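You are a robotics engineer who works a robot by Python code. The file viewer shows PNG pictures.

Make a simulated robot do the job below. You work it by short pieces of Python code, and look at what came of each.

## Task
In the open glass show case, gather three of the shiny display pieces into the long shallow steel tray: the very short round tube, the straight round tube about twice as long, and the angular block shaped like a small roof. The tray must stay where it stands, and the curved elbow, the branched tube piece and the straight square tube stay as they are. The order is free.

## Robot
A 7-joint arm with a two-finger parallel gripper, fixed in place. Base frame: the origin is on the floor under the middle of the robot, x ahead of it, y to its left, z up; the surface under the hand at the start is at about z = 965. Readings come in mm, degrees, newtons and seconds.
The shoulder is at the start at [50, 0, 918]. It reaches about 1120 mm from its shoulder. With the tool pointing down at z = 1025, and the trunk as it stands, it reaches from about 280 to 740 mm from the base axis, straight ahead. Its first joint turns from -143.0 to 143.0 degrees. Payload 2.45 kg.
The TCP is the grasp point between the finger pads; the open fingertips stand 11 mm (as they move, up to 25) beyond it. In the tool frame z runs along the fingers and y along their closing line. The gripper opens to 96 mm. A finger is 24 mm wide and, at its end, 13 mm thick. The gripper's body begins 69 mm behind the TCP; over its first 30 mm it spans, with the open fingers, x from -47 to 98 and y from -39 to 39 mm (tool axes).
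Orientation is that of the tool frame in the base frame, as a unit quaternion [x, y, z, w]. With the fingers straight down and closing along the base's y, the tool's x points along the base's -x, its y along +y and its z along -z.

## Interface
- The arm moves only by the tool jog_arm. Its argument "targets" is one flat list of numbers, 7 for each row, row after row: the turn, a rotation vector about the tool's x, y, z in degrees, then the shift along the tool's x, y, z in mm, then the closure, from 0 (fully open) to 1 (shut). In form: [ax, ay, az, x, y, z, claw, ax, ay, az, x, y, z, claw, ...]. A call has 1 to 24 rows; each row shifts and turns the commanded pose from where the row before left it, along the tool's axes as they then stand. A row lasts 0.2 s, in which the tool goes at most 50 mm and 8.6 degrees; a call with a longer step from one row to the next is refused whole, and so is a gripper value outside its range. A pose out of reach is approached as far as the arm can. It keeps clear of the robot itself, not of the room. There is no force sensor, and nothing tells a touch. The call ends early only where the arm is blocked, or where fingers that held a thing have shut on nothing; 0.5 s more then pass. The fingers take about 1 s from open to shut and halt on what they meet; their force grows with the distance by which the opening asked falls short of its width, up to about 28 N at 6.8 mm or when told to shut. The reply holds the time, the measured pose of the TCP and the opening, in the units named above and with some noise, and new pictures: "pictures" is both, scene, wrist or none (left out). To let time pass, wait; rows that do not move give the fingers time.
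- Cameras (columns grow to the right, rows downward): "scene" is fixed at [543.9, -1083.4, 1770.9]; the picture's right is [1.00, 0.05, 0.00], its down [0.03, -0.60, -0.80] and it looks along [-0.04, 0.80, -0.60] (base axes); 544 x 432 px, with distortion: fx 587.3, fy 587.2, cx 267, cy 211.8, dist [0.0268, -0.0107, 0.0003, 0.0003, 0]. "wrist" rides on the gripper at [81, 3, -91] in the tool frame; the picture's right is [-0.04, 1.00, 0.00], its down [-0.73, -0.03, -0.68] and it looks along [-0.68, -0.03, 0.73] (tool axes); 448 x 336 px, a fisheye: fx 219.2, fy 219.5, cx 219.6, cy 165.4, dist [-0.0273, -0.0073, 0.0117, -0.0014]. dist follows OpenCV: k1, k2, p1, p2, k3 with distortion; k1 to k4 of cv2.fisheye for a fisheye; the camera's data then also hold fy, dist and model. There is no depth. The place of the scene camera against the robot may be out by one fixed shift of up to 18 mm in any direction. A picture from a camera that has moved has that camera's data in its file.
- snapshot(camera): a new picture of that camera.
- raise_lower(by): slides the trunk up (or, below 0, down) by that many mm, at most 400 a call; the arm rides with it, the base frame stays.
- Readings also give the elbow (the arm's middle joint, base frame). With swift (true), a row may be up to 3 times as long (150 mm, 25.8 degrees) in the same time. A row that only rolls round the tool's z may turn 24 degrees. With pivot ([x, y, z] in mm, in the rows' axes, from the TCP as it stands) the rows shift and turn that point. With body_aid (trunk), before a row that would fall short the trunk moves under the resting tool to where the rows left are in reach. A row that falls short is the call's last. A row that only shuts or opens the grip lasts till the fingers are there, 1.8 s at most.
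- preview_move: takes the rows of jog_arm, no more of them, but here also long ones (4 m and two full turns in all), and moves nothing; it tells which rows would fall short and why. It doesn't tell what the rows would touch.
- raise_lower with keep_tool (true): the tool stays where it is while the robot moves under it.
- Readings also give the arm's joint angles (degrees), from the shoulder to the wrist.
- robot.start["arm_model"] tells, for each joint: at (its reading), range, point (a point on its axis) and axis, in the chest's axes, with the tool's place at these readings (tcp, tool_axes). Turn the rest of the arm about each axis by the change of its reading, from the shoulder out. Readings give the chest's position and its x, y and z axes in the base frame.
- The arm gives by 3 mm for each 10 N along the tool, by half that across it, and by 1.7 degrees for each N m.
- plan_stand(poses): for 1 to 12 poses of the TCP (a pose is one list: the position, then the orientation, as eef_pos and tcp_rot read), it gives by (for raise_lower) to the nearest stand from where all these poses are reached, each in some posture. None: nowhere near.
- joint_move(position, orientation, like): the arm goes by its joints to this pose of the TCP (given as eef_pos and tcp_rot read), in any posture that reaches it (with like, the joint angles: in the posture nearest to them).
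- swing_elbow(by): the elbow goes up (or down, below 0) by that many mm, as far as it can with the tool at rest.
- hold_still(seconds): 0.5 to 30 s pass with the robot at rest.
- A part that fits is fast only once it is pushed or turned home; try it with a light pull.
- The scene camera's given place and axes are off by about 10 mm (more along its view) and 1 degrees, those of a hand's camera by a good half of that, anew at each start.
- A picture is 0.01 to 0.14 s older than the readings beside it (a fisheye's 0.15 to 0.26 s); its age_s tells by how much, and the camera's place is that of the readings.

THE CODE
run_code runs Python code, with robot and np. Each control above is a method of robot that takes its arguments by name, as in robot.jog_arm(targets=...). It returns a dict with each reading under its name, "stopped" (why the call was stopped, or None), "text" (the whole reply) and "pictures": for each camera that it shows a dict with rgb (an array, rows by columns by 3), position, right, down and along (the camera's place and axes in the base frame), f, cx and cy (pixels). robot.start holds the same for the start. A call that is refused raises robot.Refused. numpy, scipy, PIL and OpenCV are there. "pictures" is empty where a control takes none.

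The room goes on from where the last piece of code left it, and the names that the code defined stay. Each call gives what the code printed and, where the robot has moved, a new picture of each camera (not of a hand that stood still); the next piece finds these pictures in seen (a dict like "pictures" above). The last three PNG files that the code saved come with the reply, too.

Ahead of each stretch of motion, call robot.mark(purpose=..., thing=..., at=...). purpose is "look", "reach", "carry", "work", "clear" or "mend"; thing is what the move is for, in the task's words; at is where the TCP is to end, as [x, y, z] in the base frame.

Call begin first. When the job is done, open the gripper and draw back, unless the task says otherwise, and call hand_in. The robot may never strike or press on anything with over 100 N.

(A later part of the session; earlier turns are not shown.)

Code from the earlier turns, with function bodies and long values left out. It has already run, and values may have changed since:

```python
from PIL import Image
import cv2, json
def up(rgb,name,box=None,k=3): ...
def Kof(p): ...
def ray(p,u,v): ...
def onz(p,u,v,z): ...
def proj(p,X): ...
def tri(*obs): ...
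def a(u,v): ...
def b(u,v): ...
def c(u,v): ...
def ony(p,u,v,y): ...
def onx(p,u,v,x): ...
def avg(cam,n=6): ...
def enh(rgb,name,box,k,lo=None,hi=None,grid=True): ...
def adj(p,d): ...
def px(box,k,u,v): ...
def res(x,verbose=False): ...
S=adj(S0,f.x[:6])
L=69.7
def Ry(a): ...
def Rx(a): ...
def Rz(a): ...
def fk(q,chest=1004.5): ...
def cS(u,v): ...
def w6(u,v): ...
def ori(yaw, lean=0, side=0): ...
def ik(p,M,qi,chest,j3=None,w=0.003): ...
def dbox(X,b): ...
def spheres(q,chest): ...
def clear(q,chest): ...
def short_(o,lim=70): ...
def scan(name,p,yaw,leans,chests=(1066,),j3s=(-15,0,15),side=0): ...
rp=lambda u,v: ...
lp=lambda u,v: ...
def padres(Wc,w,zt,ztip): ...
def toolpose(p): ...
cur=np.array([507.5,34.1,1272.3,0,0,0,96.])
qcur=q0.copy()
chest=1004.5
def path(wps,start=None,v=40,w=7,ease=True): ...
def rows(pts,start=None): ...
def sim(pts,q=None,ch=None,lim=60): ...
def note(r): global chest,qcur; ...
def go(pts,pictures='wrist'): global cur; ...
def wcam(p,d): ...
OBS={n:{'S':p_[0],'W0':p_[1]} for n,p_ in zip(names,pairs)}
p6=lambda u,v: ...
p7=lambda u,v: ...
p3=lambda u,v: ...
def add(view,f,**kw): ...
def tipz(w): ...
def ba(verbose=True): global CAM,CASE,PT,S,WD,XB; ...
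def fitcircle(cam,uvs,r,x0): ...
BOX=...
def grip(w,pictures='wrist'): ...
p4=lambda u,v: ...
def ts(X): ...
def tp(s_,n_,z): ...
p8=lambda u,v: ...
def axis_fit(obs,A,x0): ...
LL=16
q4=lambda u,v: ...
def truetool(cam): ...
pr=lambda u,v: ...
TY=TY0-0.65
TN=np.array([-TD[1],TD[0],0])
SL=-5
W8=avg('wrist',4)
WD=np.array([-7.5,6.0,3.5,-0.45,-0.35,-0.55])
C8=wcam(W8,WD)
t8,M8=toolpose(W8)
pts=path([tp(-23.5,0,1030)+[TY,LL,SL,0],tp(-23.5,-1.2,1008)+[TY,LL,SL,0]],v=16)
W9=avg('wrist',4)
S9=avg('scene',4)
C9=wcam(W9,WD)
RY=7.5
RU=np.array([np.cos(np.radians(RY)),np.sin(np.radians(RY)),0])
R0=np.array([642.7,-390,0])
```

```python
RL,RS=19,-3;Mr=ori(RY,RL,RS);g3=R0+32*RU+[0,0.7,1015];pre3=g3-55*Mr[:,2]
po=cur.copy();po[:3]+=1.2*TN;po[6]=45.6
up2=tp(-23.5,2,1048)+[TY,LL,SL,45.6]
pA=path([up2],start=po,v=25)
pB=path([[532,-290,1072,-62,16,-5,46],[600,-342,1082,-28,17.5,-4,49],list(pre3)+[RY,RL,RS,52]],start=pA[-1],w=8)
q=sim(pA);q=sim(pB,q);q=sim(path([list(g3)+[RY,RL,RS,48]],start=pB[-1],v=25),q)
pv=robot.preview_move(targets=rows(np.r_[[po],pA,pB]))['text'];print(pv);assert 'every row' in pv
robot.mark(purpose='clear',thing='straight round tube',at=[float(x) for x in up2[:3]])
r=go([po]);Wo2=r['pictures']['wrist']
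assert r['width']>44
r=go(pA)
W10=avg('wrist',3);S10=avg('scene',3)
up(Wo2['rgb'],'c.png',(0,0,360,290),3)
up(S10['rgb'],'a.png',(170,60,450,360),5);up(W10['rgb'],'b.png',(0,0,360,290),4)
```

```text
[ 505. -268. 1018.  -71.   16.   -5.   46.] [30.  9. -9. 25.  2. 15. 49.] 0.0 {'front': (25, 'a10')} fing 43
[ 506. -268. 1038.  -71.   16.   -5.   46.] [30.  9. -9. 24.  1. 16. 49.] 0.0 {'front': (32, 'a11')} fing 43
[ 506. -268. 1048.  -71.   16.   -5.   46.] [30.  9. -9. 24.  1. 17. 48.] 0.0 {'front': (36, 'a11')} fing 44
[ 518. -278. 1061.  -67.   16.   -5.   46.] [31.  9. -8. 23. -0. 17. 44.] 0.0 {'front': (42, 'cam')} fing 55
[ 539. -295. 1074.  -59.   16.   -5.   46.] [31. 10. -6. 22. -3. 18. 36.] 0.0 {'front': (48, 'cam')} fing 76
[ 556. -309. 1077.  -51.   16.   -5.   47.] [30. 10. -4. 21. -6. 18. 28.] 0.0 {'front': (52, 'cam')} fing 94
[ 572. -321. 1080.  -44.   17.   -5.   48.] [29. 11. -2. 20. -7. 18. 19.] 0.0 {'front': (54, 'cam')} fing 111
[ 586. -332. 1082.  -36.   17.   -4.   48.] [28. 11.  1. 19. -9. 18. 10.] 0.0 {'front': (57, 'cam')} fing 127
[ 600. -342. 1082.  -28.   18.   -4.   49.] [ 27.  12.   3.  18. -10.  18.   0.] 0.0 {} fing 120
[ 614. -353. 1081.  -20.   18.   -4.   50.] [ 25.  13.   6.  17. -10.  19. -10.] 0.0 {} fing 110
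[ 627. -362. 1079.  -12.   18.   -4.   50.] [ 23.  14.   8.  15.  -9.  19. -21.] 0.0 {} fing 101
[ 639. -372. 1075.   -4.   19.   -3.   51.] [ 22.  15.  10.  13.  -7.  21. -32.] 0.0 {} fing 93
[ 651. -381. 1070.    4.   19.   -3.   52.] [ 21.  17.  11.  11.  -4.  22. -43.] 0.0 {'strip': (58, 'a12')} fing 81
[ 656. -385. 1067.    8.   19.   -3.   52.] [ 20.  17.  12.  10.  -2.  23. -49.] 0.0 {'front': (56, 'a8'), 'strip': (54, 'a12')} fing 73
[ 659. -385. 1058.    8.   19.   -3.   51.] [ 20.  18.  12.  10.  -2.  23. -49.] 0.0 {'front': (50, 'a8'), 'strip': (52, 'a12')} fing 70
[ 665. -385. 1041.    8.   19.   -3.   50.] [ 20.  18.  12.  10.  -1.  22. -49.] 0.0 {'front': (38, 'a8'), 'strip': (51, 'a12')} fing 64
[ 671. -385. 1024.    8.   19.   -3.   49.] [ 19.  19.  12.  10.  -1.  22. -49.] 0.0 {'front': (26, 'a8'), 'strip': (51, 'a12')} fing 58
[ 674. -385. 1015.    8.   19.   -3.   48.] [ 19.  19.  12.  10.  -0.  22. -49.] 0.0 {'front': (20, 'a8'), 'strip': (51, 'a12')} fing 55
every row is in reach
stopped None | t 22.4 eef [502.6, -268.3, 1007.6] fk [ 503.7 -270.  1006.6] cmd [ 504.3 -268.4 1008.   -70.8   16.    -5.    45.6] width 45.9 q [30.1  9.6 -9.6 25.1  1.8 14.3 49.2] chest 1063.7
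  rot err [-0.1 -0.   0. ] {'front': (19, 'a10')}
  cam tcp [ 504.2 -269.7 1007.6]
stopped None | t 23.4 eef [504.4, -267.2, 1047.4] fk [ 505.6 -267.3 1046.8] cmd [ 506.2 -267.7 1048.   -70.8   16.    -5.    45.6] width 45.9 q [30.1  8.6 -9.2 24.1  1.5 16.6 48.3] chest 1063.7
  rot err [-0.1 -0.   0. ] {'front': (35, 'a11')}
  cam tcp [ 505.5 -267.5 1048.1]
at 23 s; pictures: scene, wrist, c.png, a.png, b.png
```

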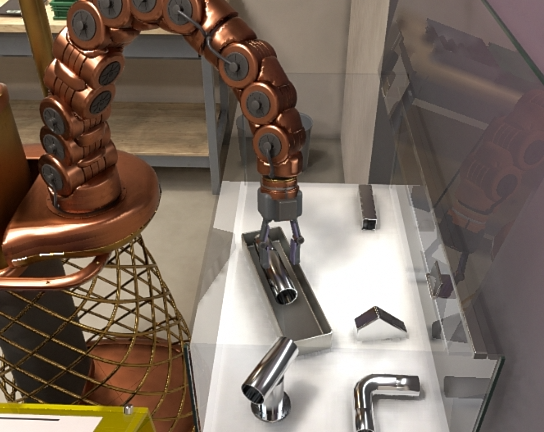

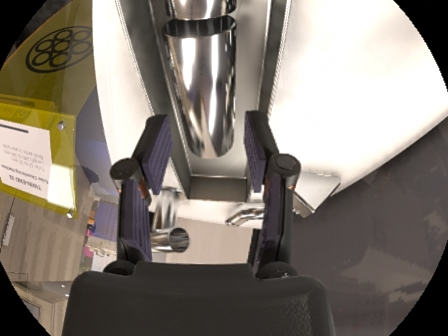

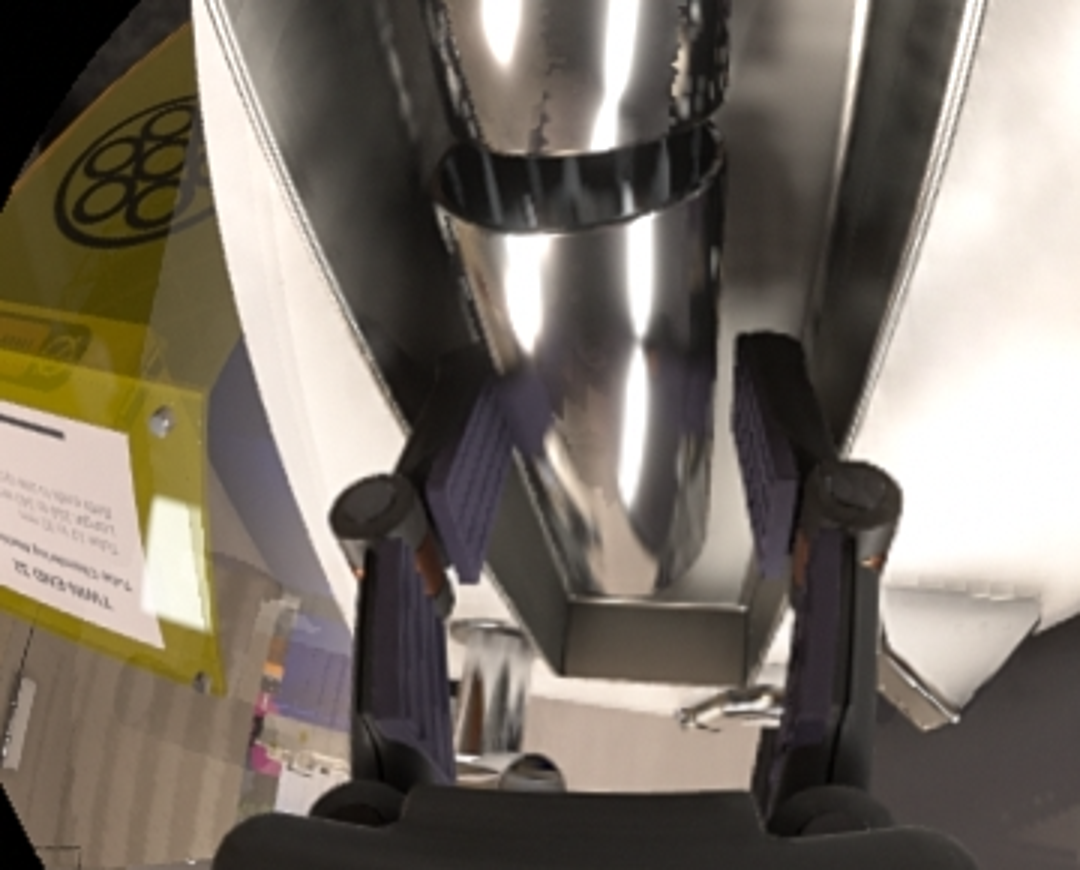

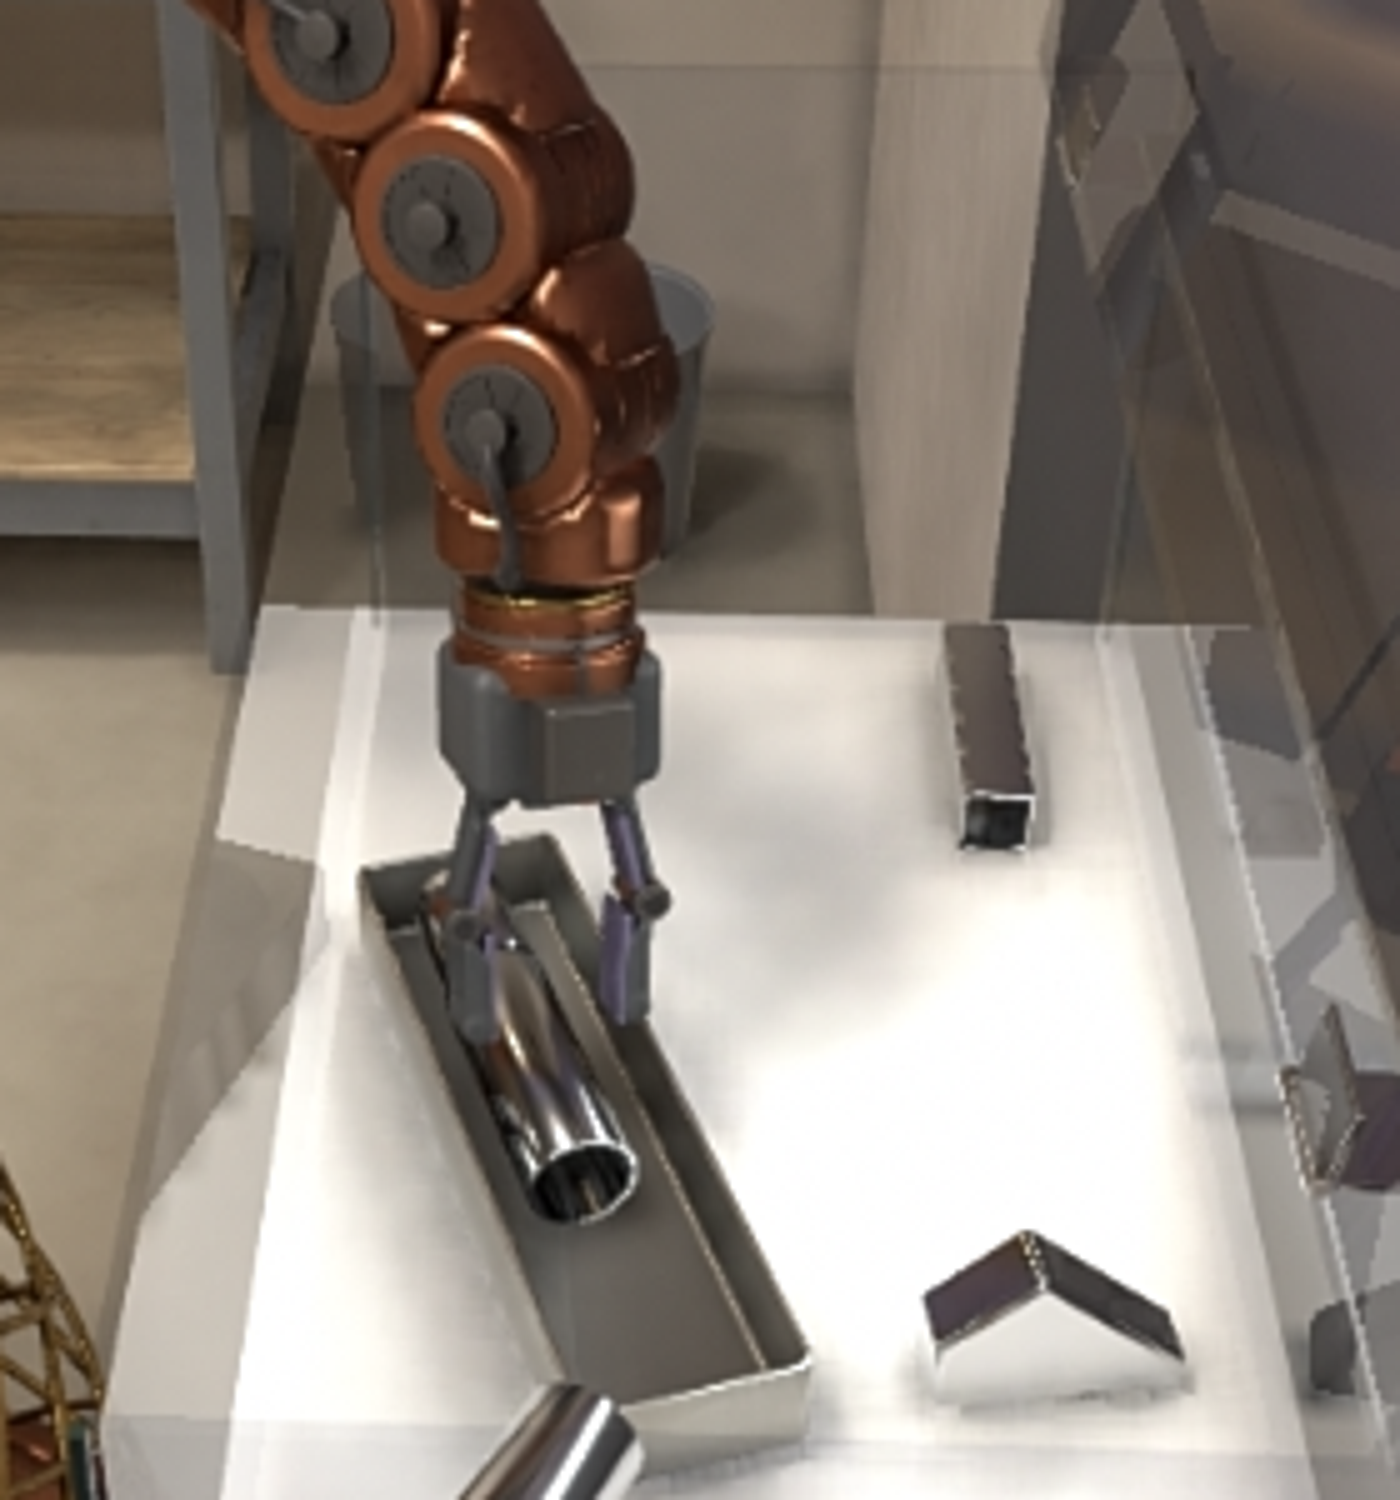

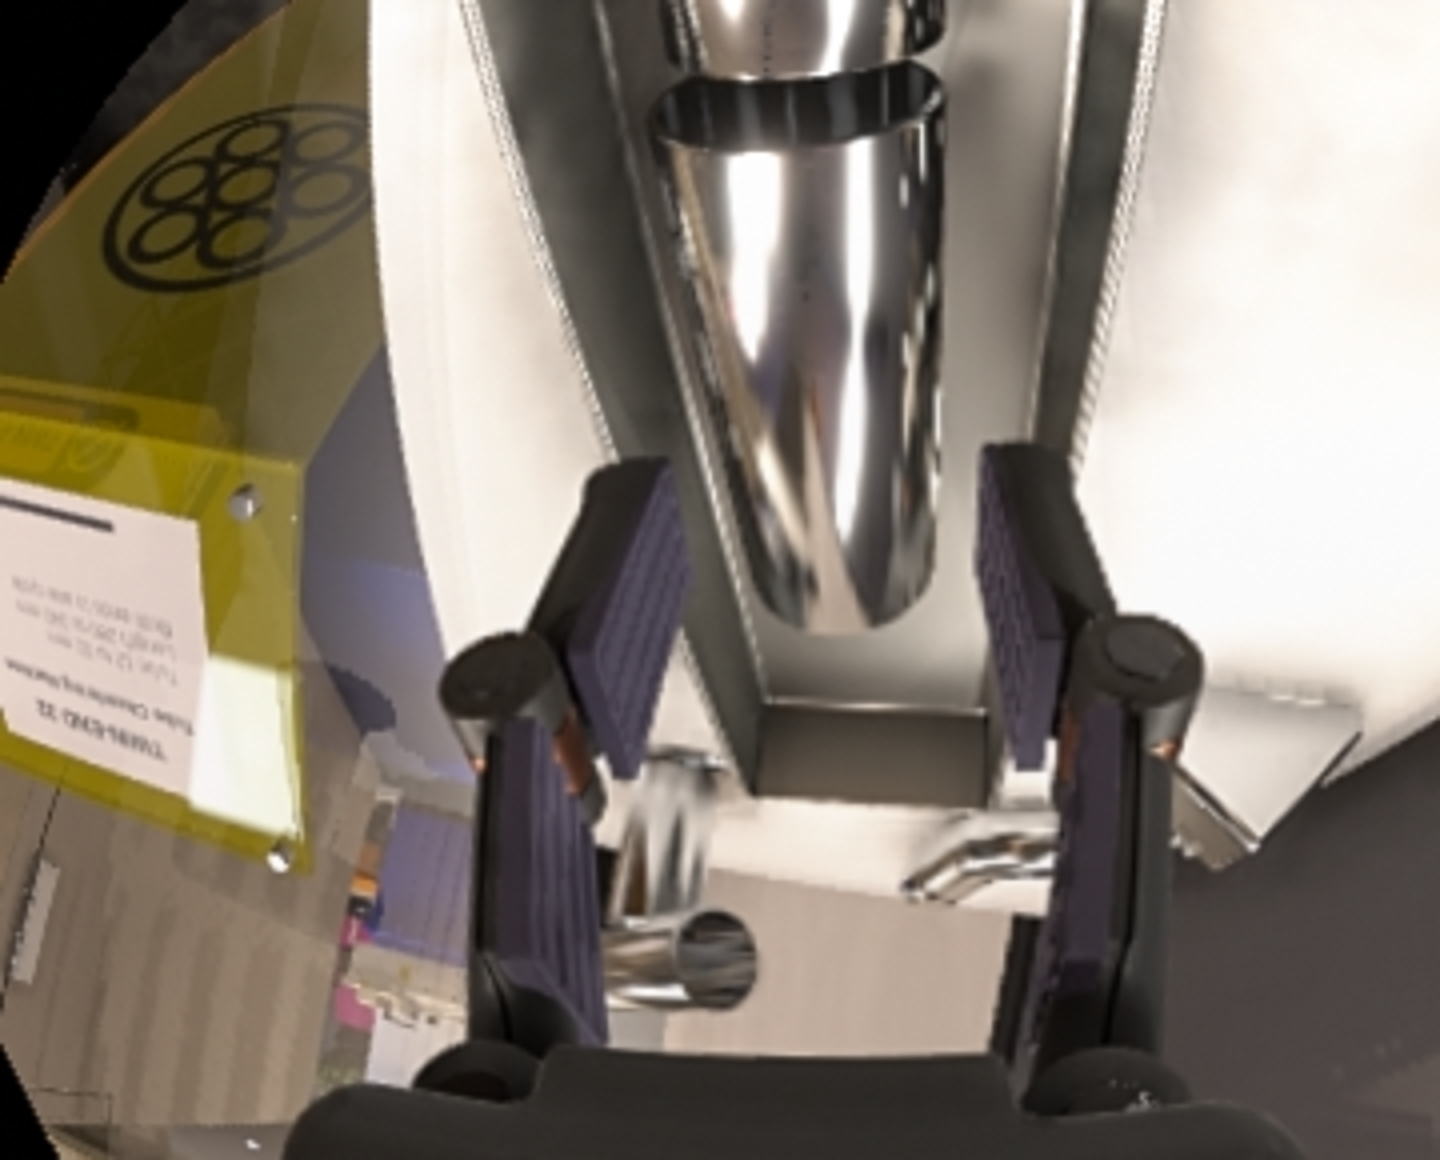

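```python
C10=wcam(W10,WD)
print('long ends',ts(onz(C10,*q4(790,152),1008.5)),ts(onz(C10,*q4(835,634),1008.5)),'near wall',ts(onz(C10,*q4(870,803),1003.5)),ts(onz(C10,*q4(870,708),967.5)))
robot.mark(purpose='reach',thing='angular roof-shaped block',at=[float(x) for x in g3])
r=go(pB)
W11=avg('wrist',4);S11=avg('scene',4)
up(S11['rgb'],'a.png',None,3);up(W11['rgb'],'b.png',(0,0,360,290),4);enh(W11['rgb'],'c.png',(110,30,310,210),7,10,240)
```

```text
long ends [ -69.9   -3.7 1008.5] [  42.7   -5.3 1008.5] near wall [ 154.8   -2.  1003.5] [155.   -4.7 967.5]
stopped None | t 26.0 eef [655.2, -386.7, 1066.1] fk [ 655.5 -388.1 1066.3] cmd [ 656.3 -384.8 1066.9    7.5   19.    -3.    52. ] width 51.9 q [ 17.8  17.5  13.4   9.7  -3.8  23.5 -48.9] chest 1063.7
  rot err [-0.2 -0.1 -0.1] {'front': (53, 'a8'), 'strip': (55, 'a12')}
  cam tcp [ 656.5 -386.7 1067.2]
at 26 s; pictures: scene, wrist, a.png, b.png, c.png
```

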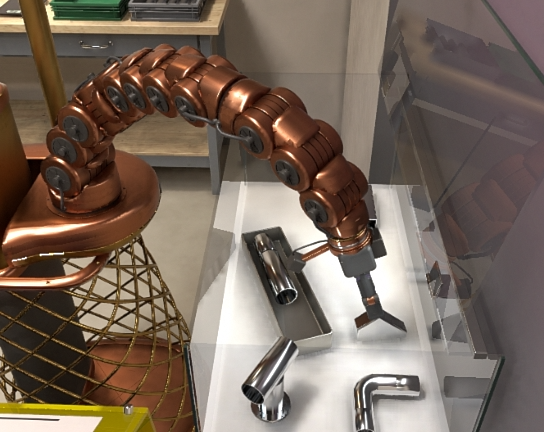

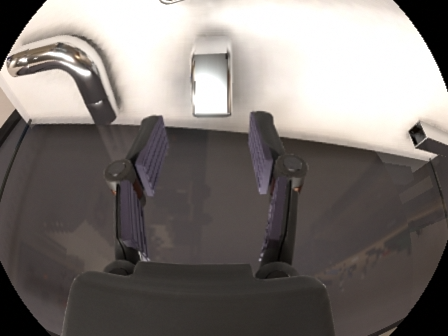

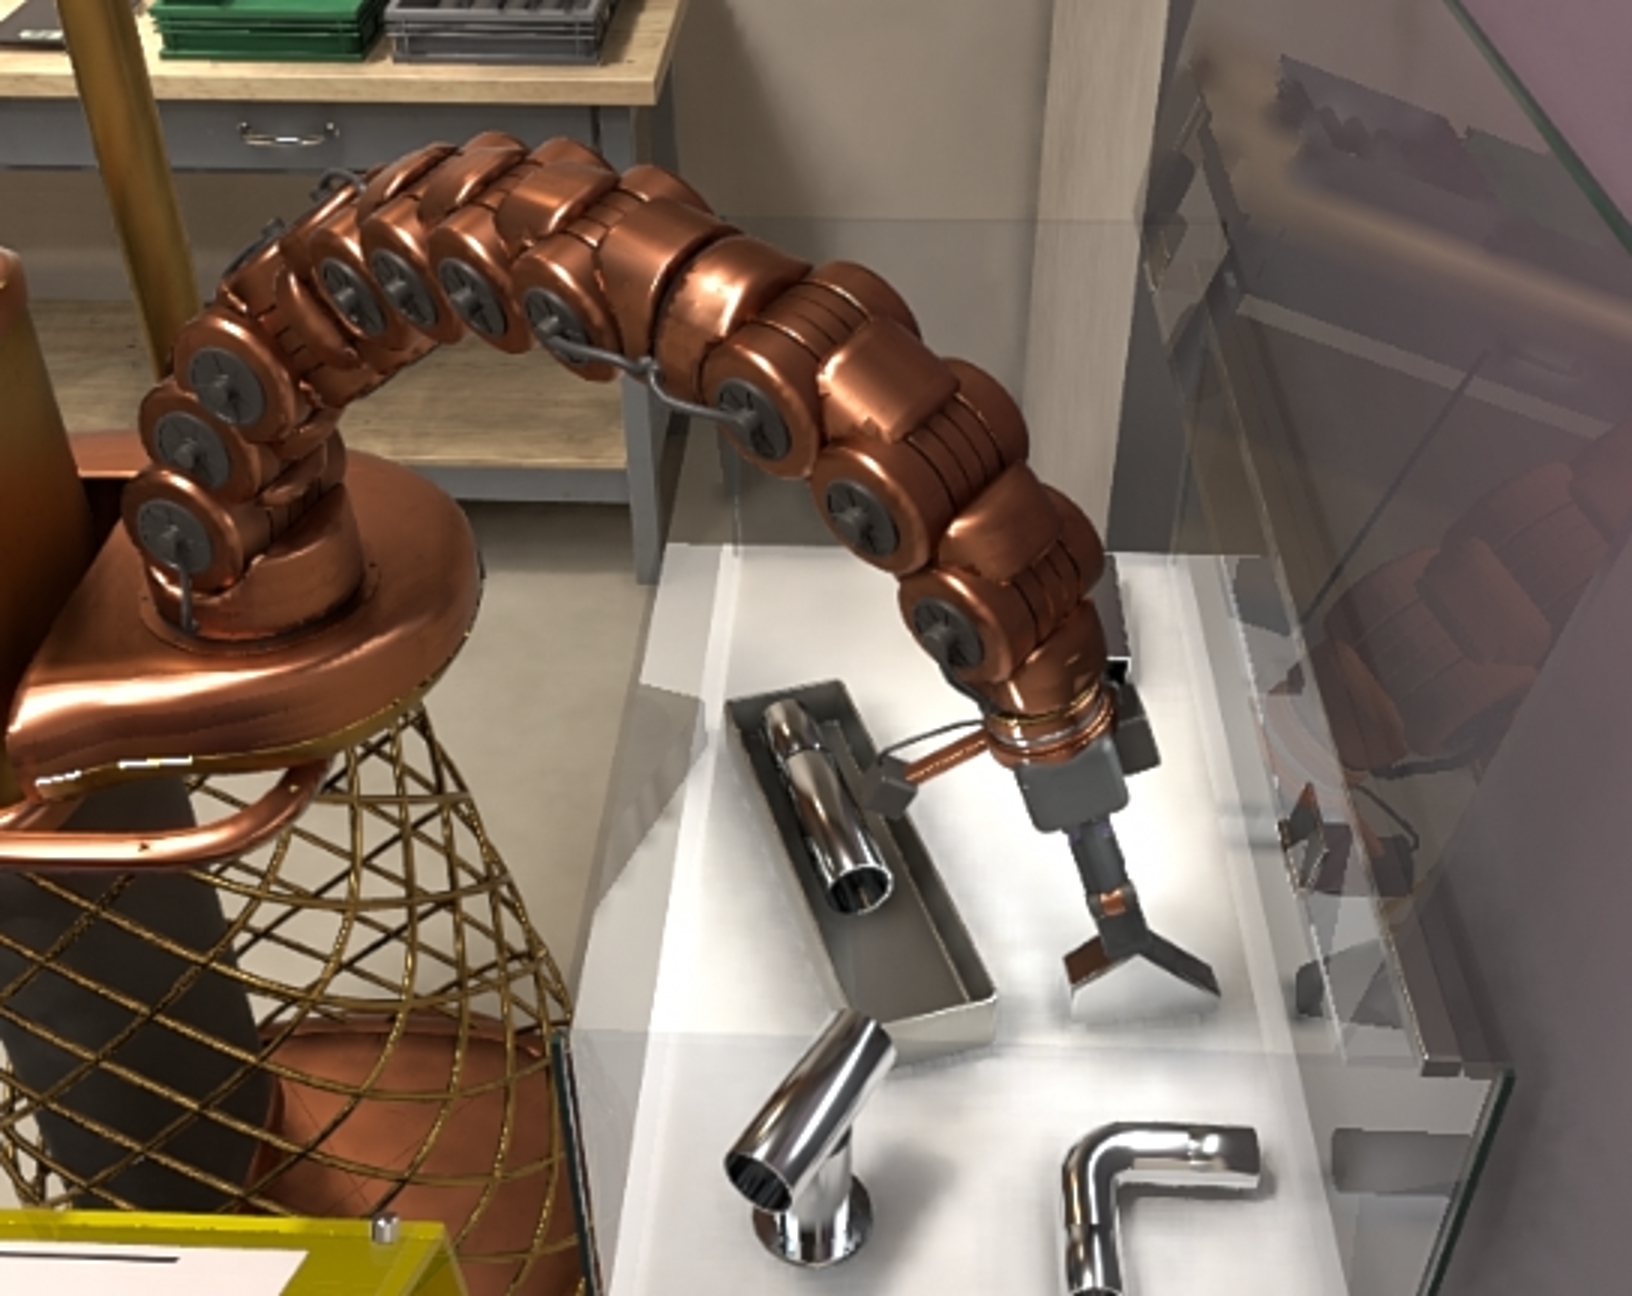

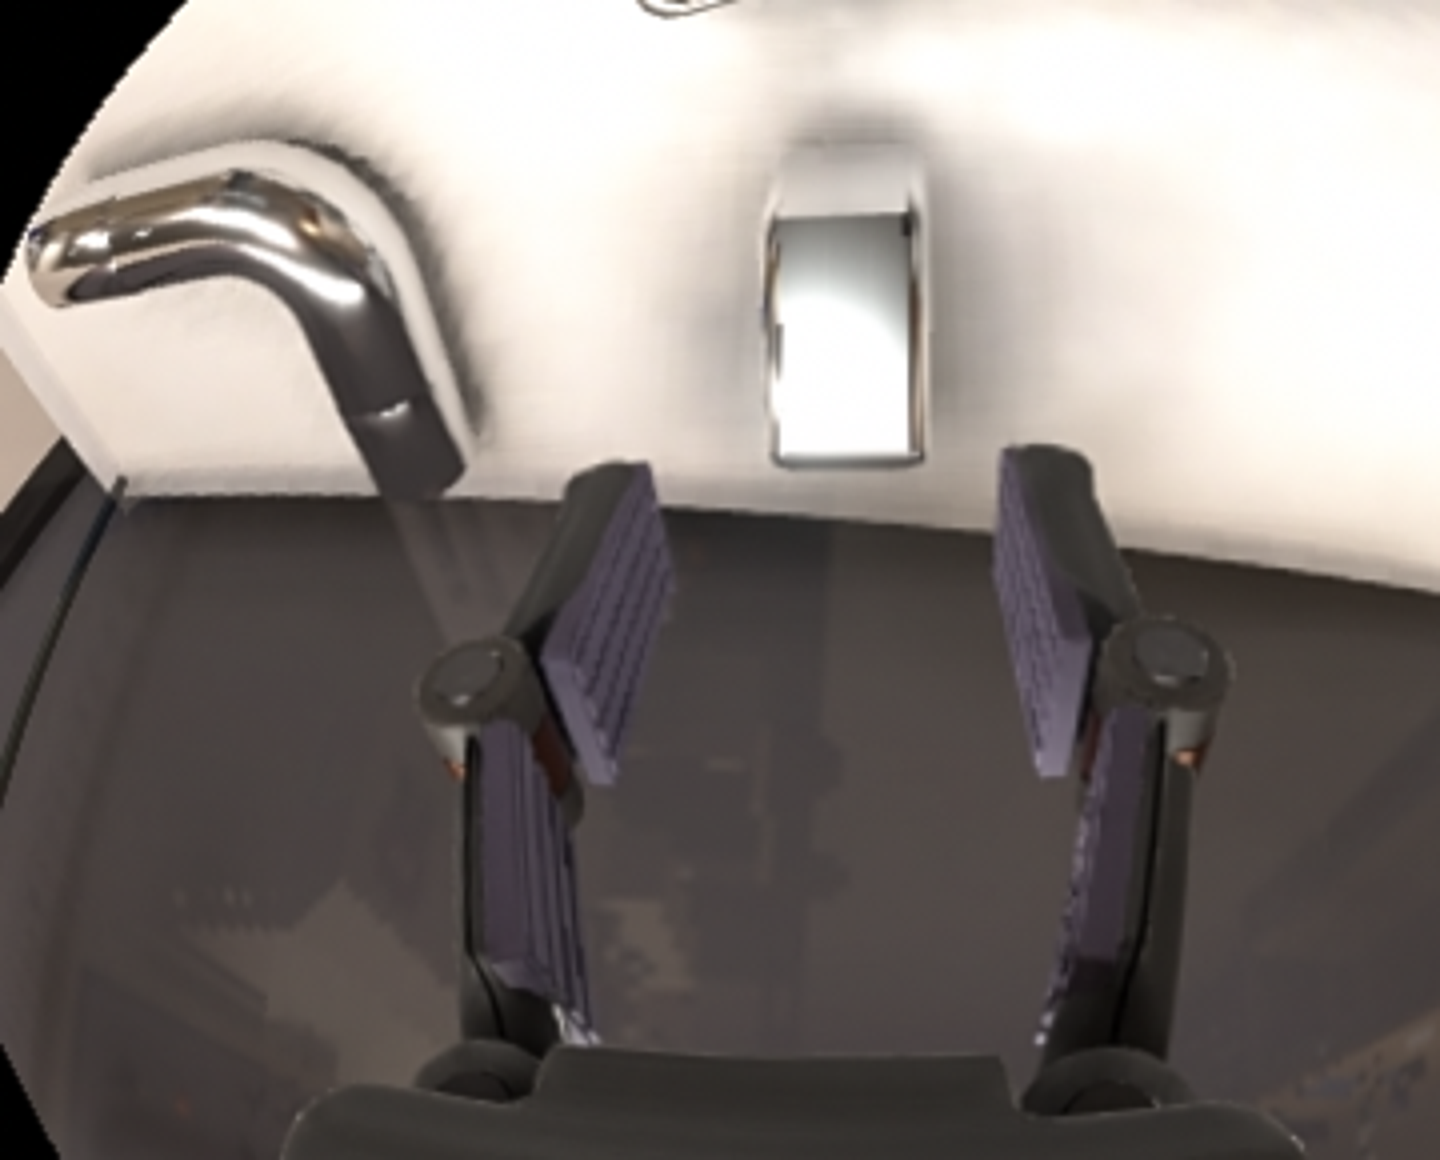

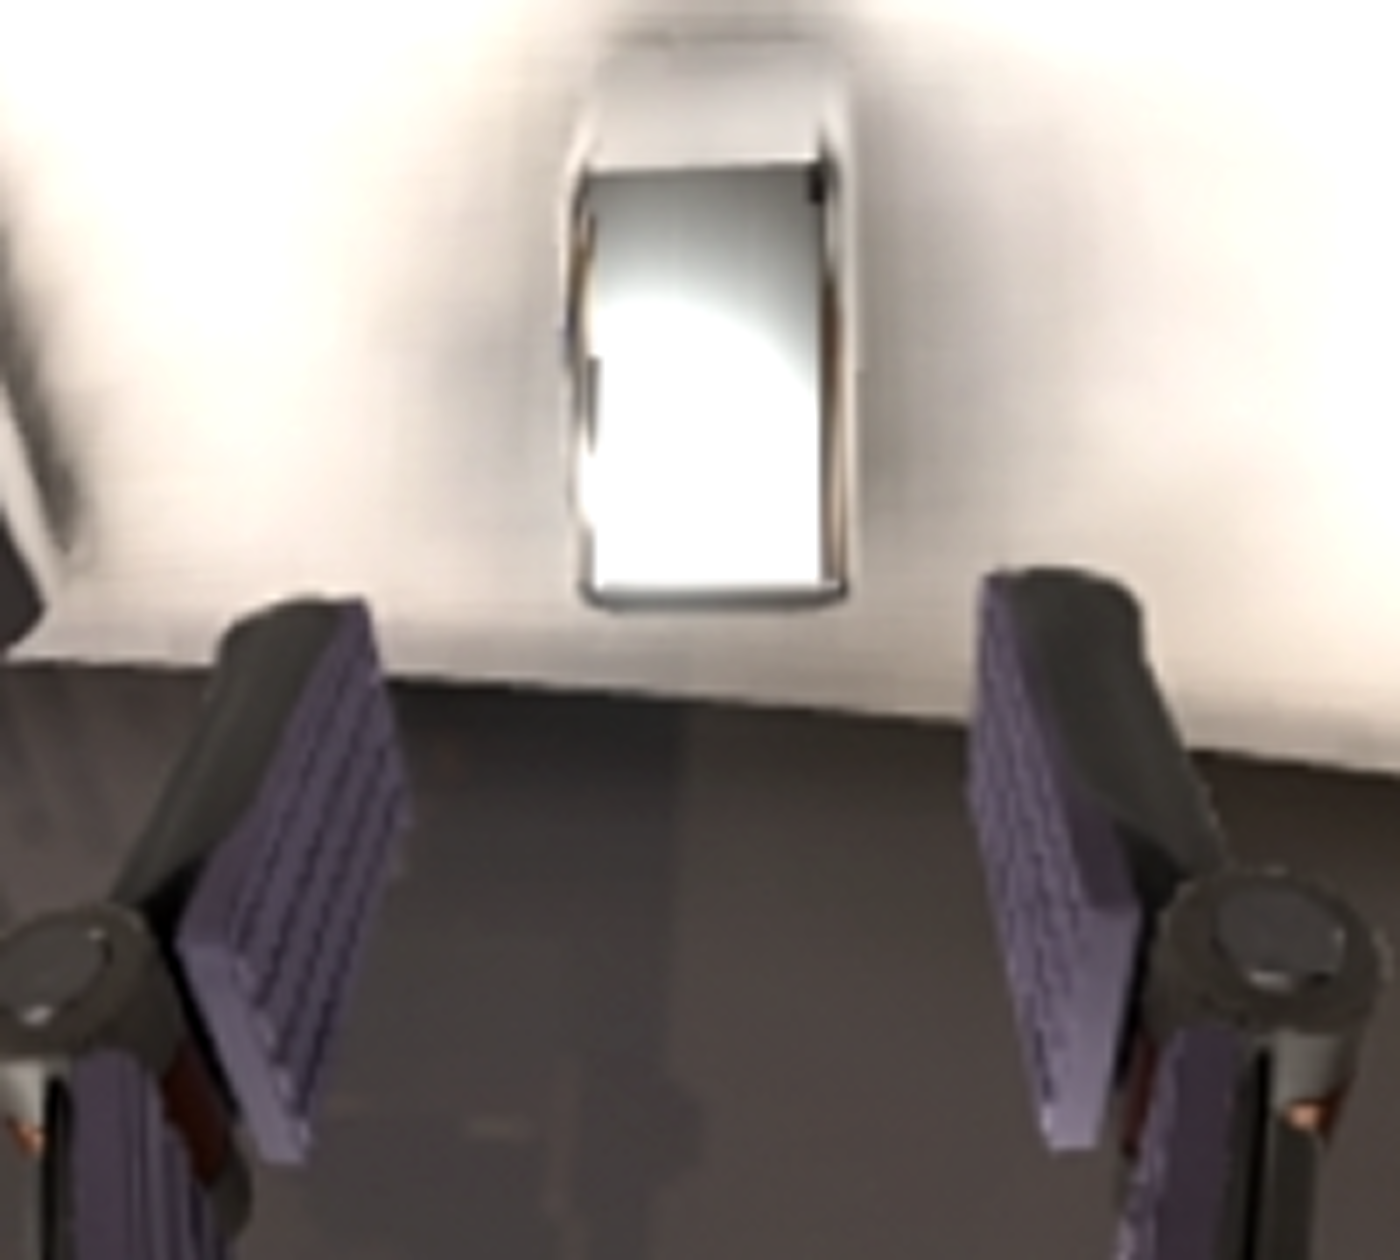

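```python
C11=wcam(W11,WD);RV=np.array([-RU[1],RU[0],0])
ru=lambda X:np.array([(X-R0)@RU,(X-R0)@RV,X[2]])
print([ru(onz(C11,*p7(*t),z)) for t,z in (((575,595),1021),((856,590),1021),((565,178),992),((850,162),992),((600,42),964),((828,35),964))])
print('tcp',ru(toolpose(W11)[0]),ru(cur[:3]),ru(g3))
def hinges(q,ch):
    q=np.radians(q);p=np.array([51,0,ch+0.2]);M=Rz(-q[0]-0.0011);H=[]
    for rot,ls,ax in ((Ry(q[1]),[L]*3,1),(Rx(q[2]),[L]*2,0),(Ry(q[3]),[L]*4,1),(Rz(q[4]),[62],2),(Ry(q[5]),[L,L,60],1)):
        for l in ls:
            H.append((p.copy(),M.copy(),ax));M=M@rot;p=p+M[:,2]*l
    return H
DIM={5:(44,50),6:(43,48),7:(42,47),8:(41,45),9:(44,35),10:(39,43),11:(37,42),12:(36,40)}
def rings(q,ch):
    o={};th=np.linspace(0,2*np.pi,60)
    for i,(p,M,ax) in enumerate(hinges(q,ch)):
        if i in DIM:
            r_,w_=DIM[i];e1,e2=[M[:,k] for k in range(3) if k!=ax]
            o[i]=[p+t*w_*M[:,ax]+r_*(np.outer(np.cos(th),e1)+np.outer(np.sin(th),e2)) for t in (-1,1)]
    return o
def fine(q,ch):
    Rg=rings(q,ch);d=[]
    for i,(A,B) in Rg.items():
        d.append((round(min(dbox(A*t+B*(1-t),BOX['front']).min() for t in np.linspace(0,1,9))),i))
    return sorted(d)[:3]
im=cv2.resize(S11['rgb'],None,fx=5,fy=5,interpolation=cv2.INTER_CUBIC)
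for i,AB in rings(qcur,chest).items():
    for A in AB: cv2.polylines(im,[((proj(S,A)+.5)*5).astype(np.int32)],True,(0,255,255),1)
cv2.polylines(im,[((proj(S,[[415,y,1254] for y in range(-660,70,20)])+.5)*5).astype(np.int32)],False,(0,255,0),1)
Image.fromarray(im[100:1400,400:1950]).save('a.png')
for z,sd_ in ((1015,-3),(1018,-3),(1018,-4),(1020,-4)):
    q,e=ik(R0+31*RU+[0,0,z],ori(RY,20,sd_),qcur,chest,w=0.02);print(z,sd_,q,clear(q,chest)['front'],fine(q,chest))
print('earlier, long tube set down',fine(np.array([30.1,9.5,-9.5,25.2,1.7,14.3,49.1]),chest))
```

```text
[array([  36.1,  -13.7, 1021. ]), array([  35. ,   15.6, 1021. ]), array([  2.6, -14.4, 992. ]), array([  1.2,  14.5, 992. ]), array([  1., -14., 964.]), array([  0.7,  12. , 964. ])]
tcp [  14.1    1.4 1067.2] [  14.2    3.4 1066.9] [  32.1    0.7 1015. ]
1015 -3 [ 16.7  19.   14.   10.   -1.5  21.5 -50.5] (19, 'a8') [(24, 9), (27, 8), (46, 7)]
1018 -3 [ 16.8  19.   14.    9.9  -1.5  21.6 -50.4] (20, 'a8') [(26, 9), (29, 8), (47, 7)]
1018 -4 [ 16.9  18.8  13.8  10.4  -2.4  21.  -49.9] (22, 'a8') [(28, 9), (31, 8), (47, 10)]
1020 -4 [ 16.9  18.7  13.7  10.3  -2.4  21.1 -49.8] (23, 'a8') [(29, 9), (32, 8), (48, 10)]
earlier, long tube set down [(21, 11), (33, 12), (39, 10)]
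at 26 s; pictures: a.png
```

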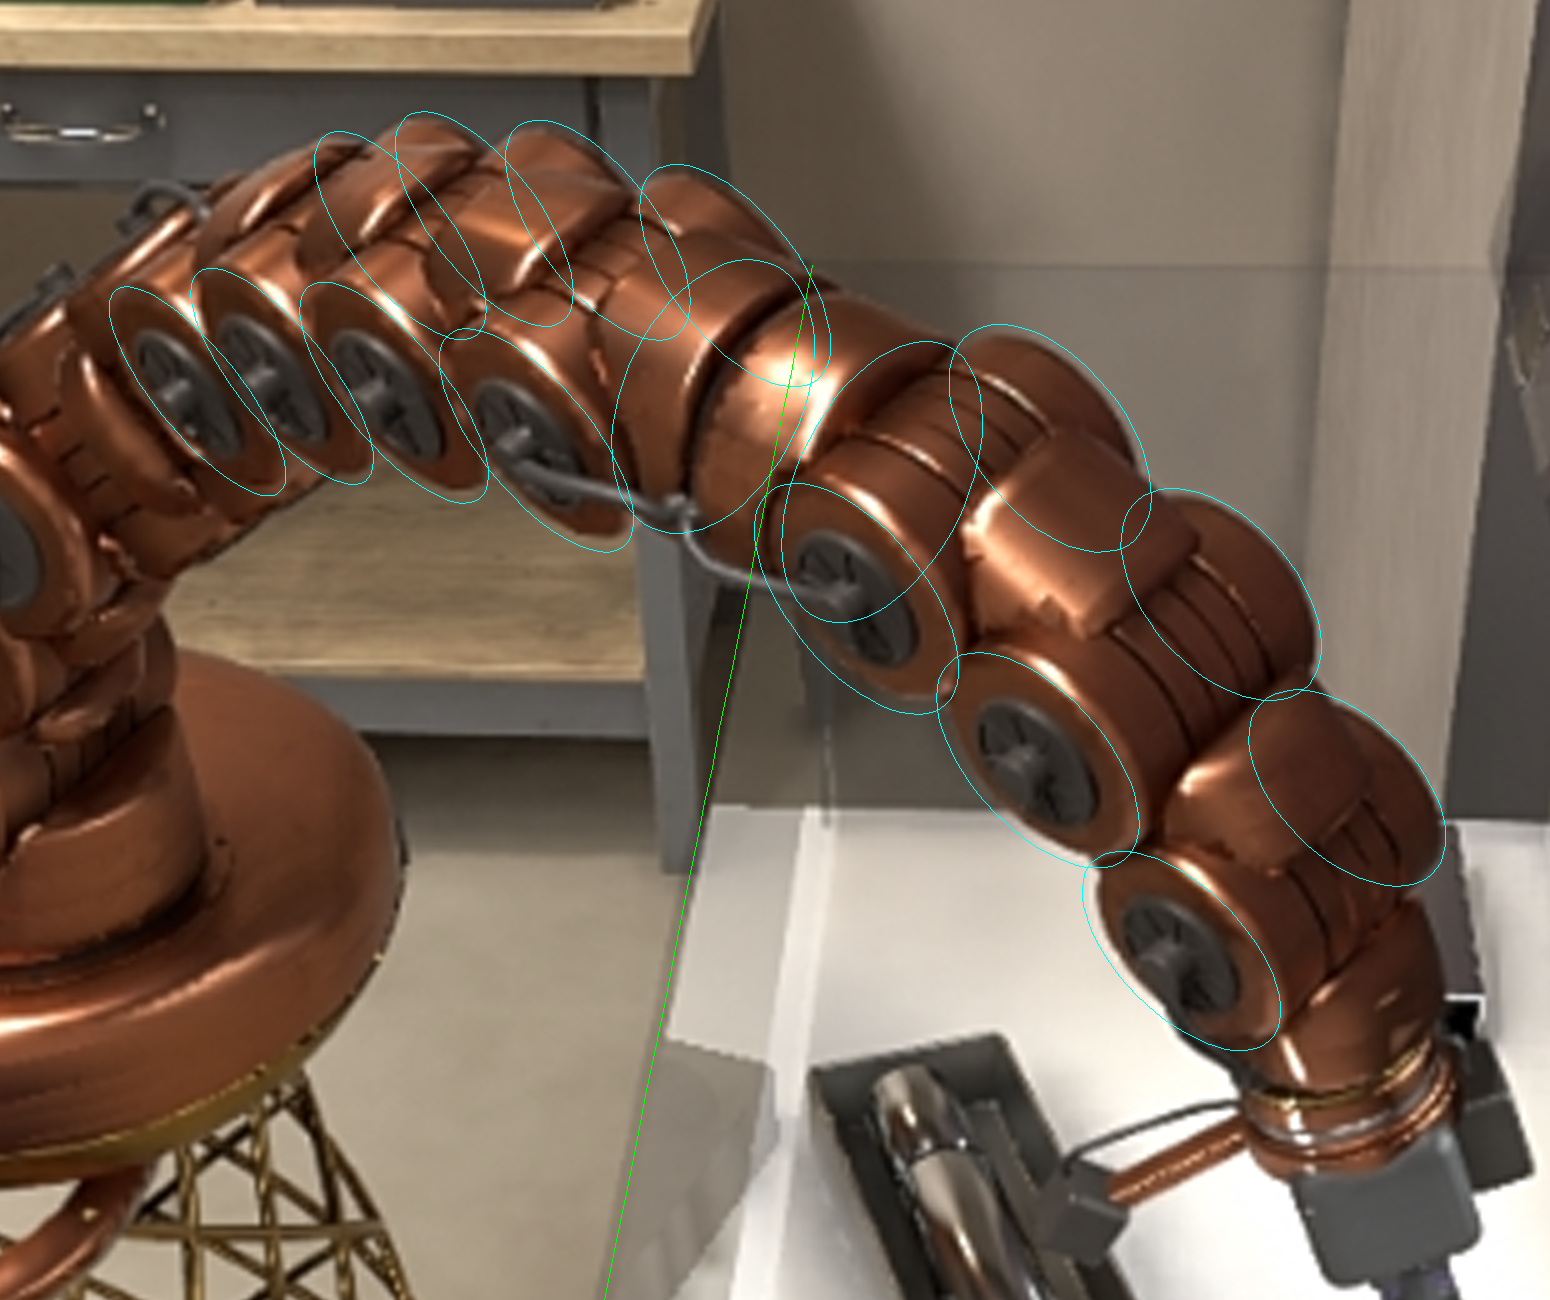

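```python
RL=19.5;g3=R0+33.5*RU+2.6*RV+[0,0,1014.5]
robot.mark(purpose='reach',thing='angular roof-shaped block',at=[float(x) for x in g3])
pts=path([list(g3)+[8,RL,RS,45]],v=22);sim(pts)
r=go(pts);print(fine(qcur,chest))
W12=avg('wrist',4);S12=avg('scene',4)
up(S12['rgb'],'a.png',(170,100,450,400),5);enh(W12['rgb'],'c.png',(110,30,310,210),7,10,240)
```

```text
[ 660. -384. 1058.    8.   19.   -3.   51.] [ 18.  18.  13.  10.  -3.  23. -49.] 0.0 {'front': (48, 'a8'), 'strip': (52, 'a12')} fing 70
[ 666. -384. 1041.    8.   19.   -3.   48.] [ 17.  18.  14.  10.  -3.  23. -49.] 0.0 {'front': (36, 'a8'), 'strip': (51, 'a12')} fing 64
[ 672. -383. 1023.    8.   19.   -3.   46.] [ 17.  19.  14.  10.  -2.  22. -50.] 0.0 {'front': (24, 'a8'), 'strip': (51, 'a12')} fing 57
[ 676. -383. 1014.    8.   20.   -3.   45.] [ 17.  19.  14.  10.  -1.  22. -50.] 0.0 {'front': (18, 'a8'), 'strip': (52, 'a12')} fing 54
stopped None | t 27.2 eef [674.7, -383.2, 1013.1] fk [ 675.5 -384.  1012.9] cmd [ 675.6 -383.  1014.5    8.    19.5   -3.    45. ] width 45.8 q [ 16.6  19.3  13.8   9.7  -1.4  21.8 -50.6] chest 1063.7
  rot err [-0.   0.1  0.1] {'front': (17, 'a8'), 'back': (63, 'body'), 'strip': (52, 'a12')}
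  cam tcp [ 675.4 -384.4 1013.7]
[(23, 9), (24, 8), (42, 7)]
at 27 s; pictures: scene, wrist, a.png, c.png
```

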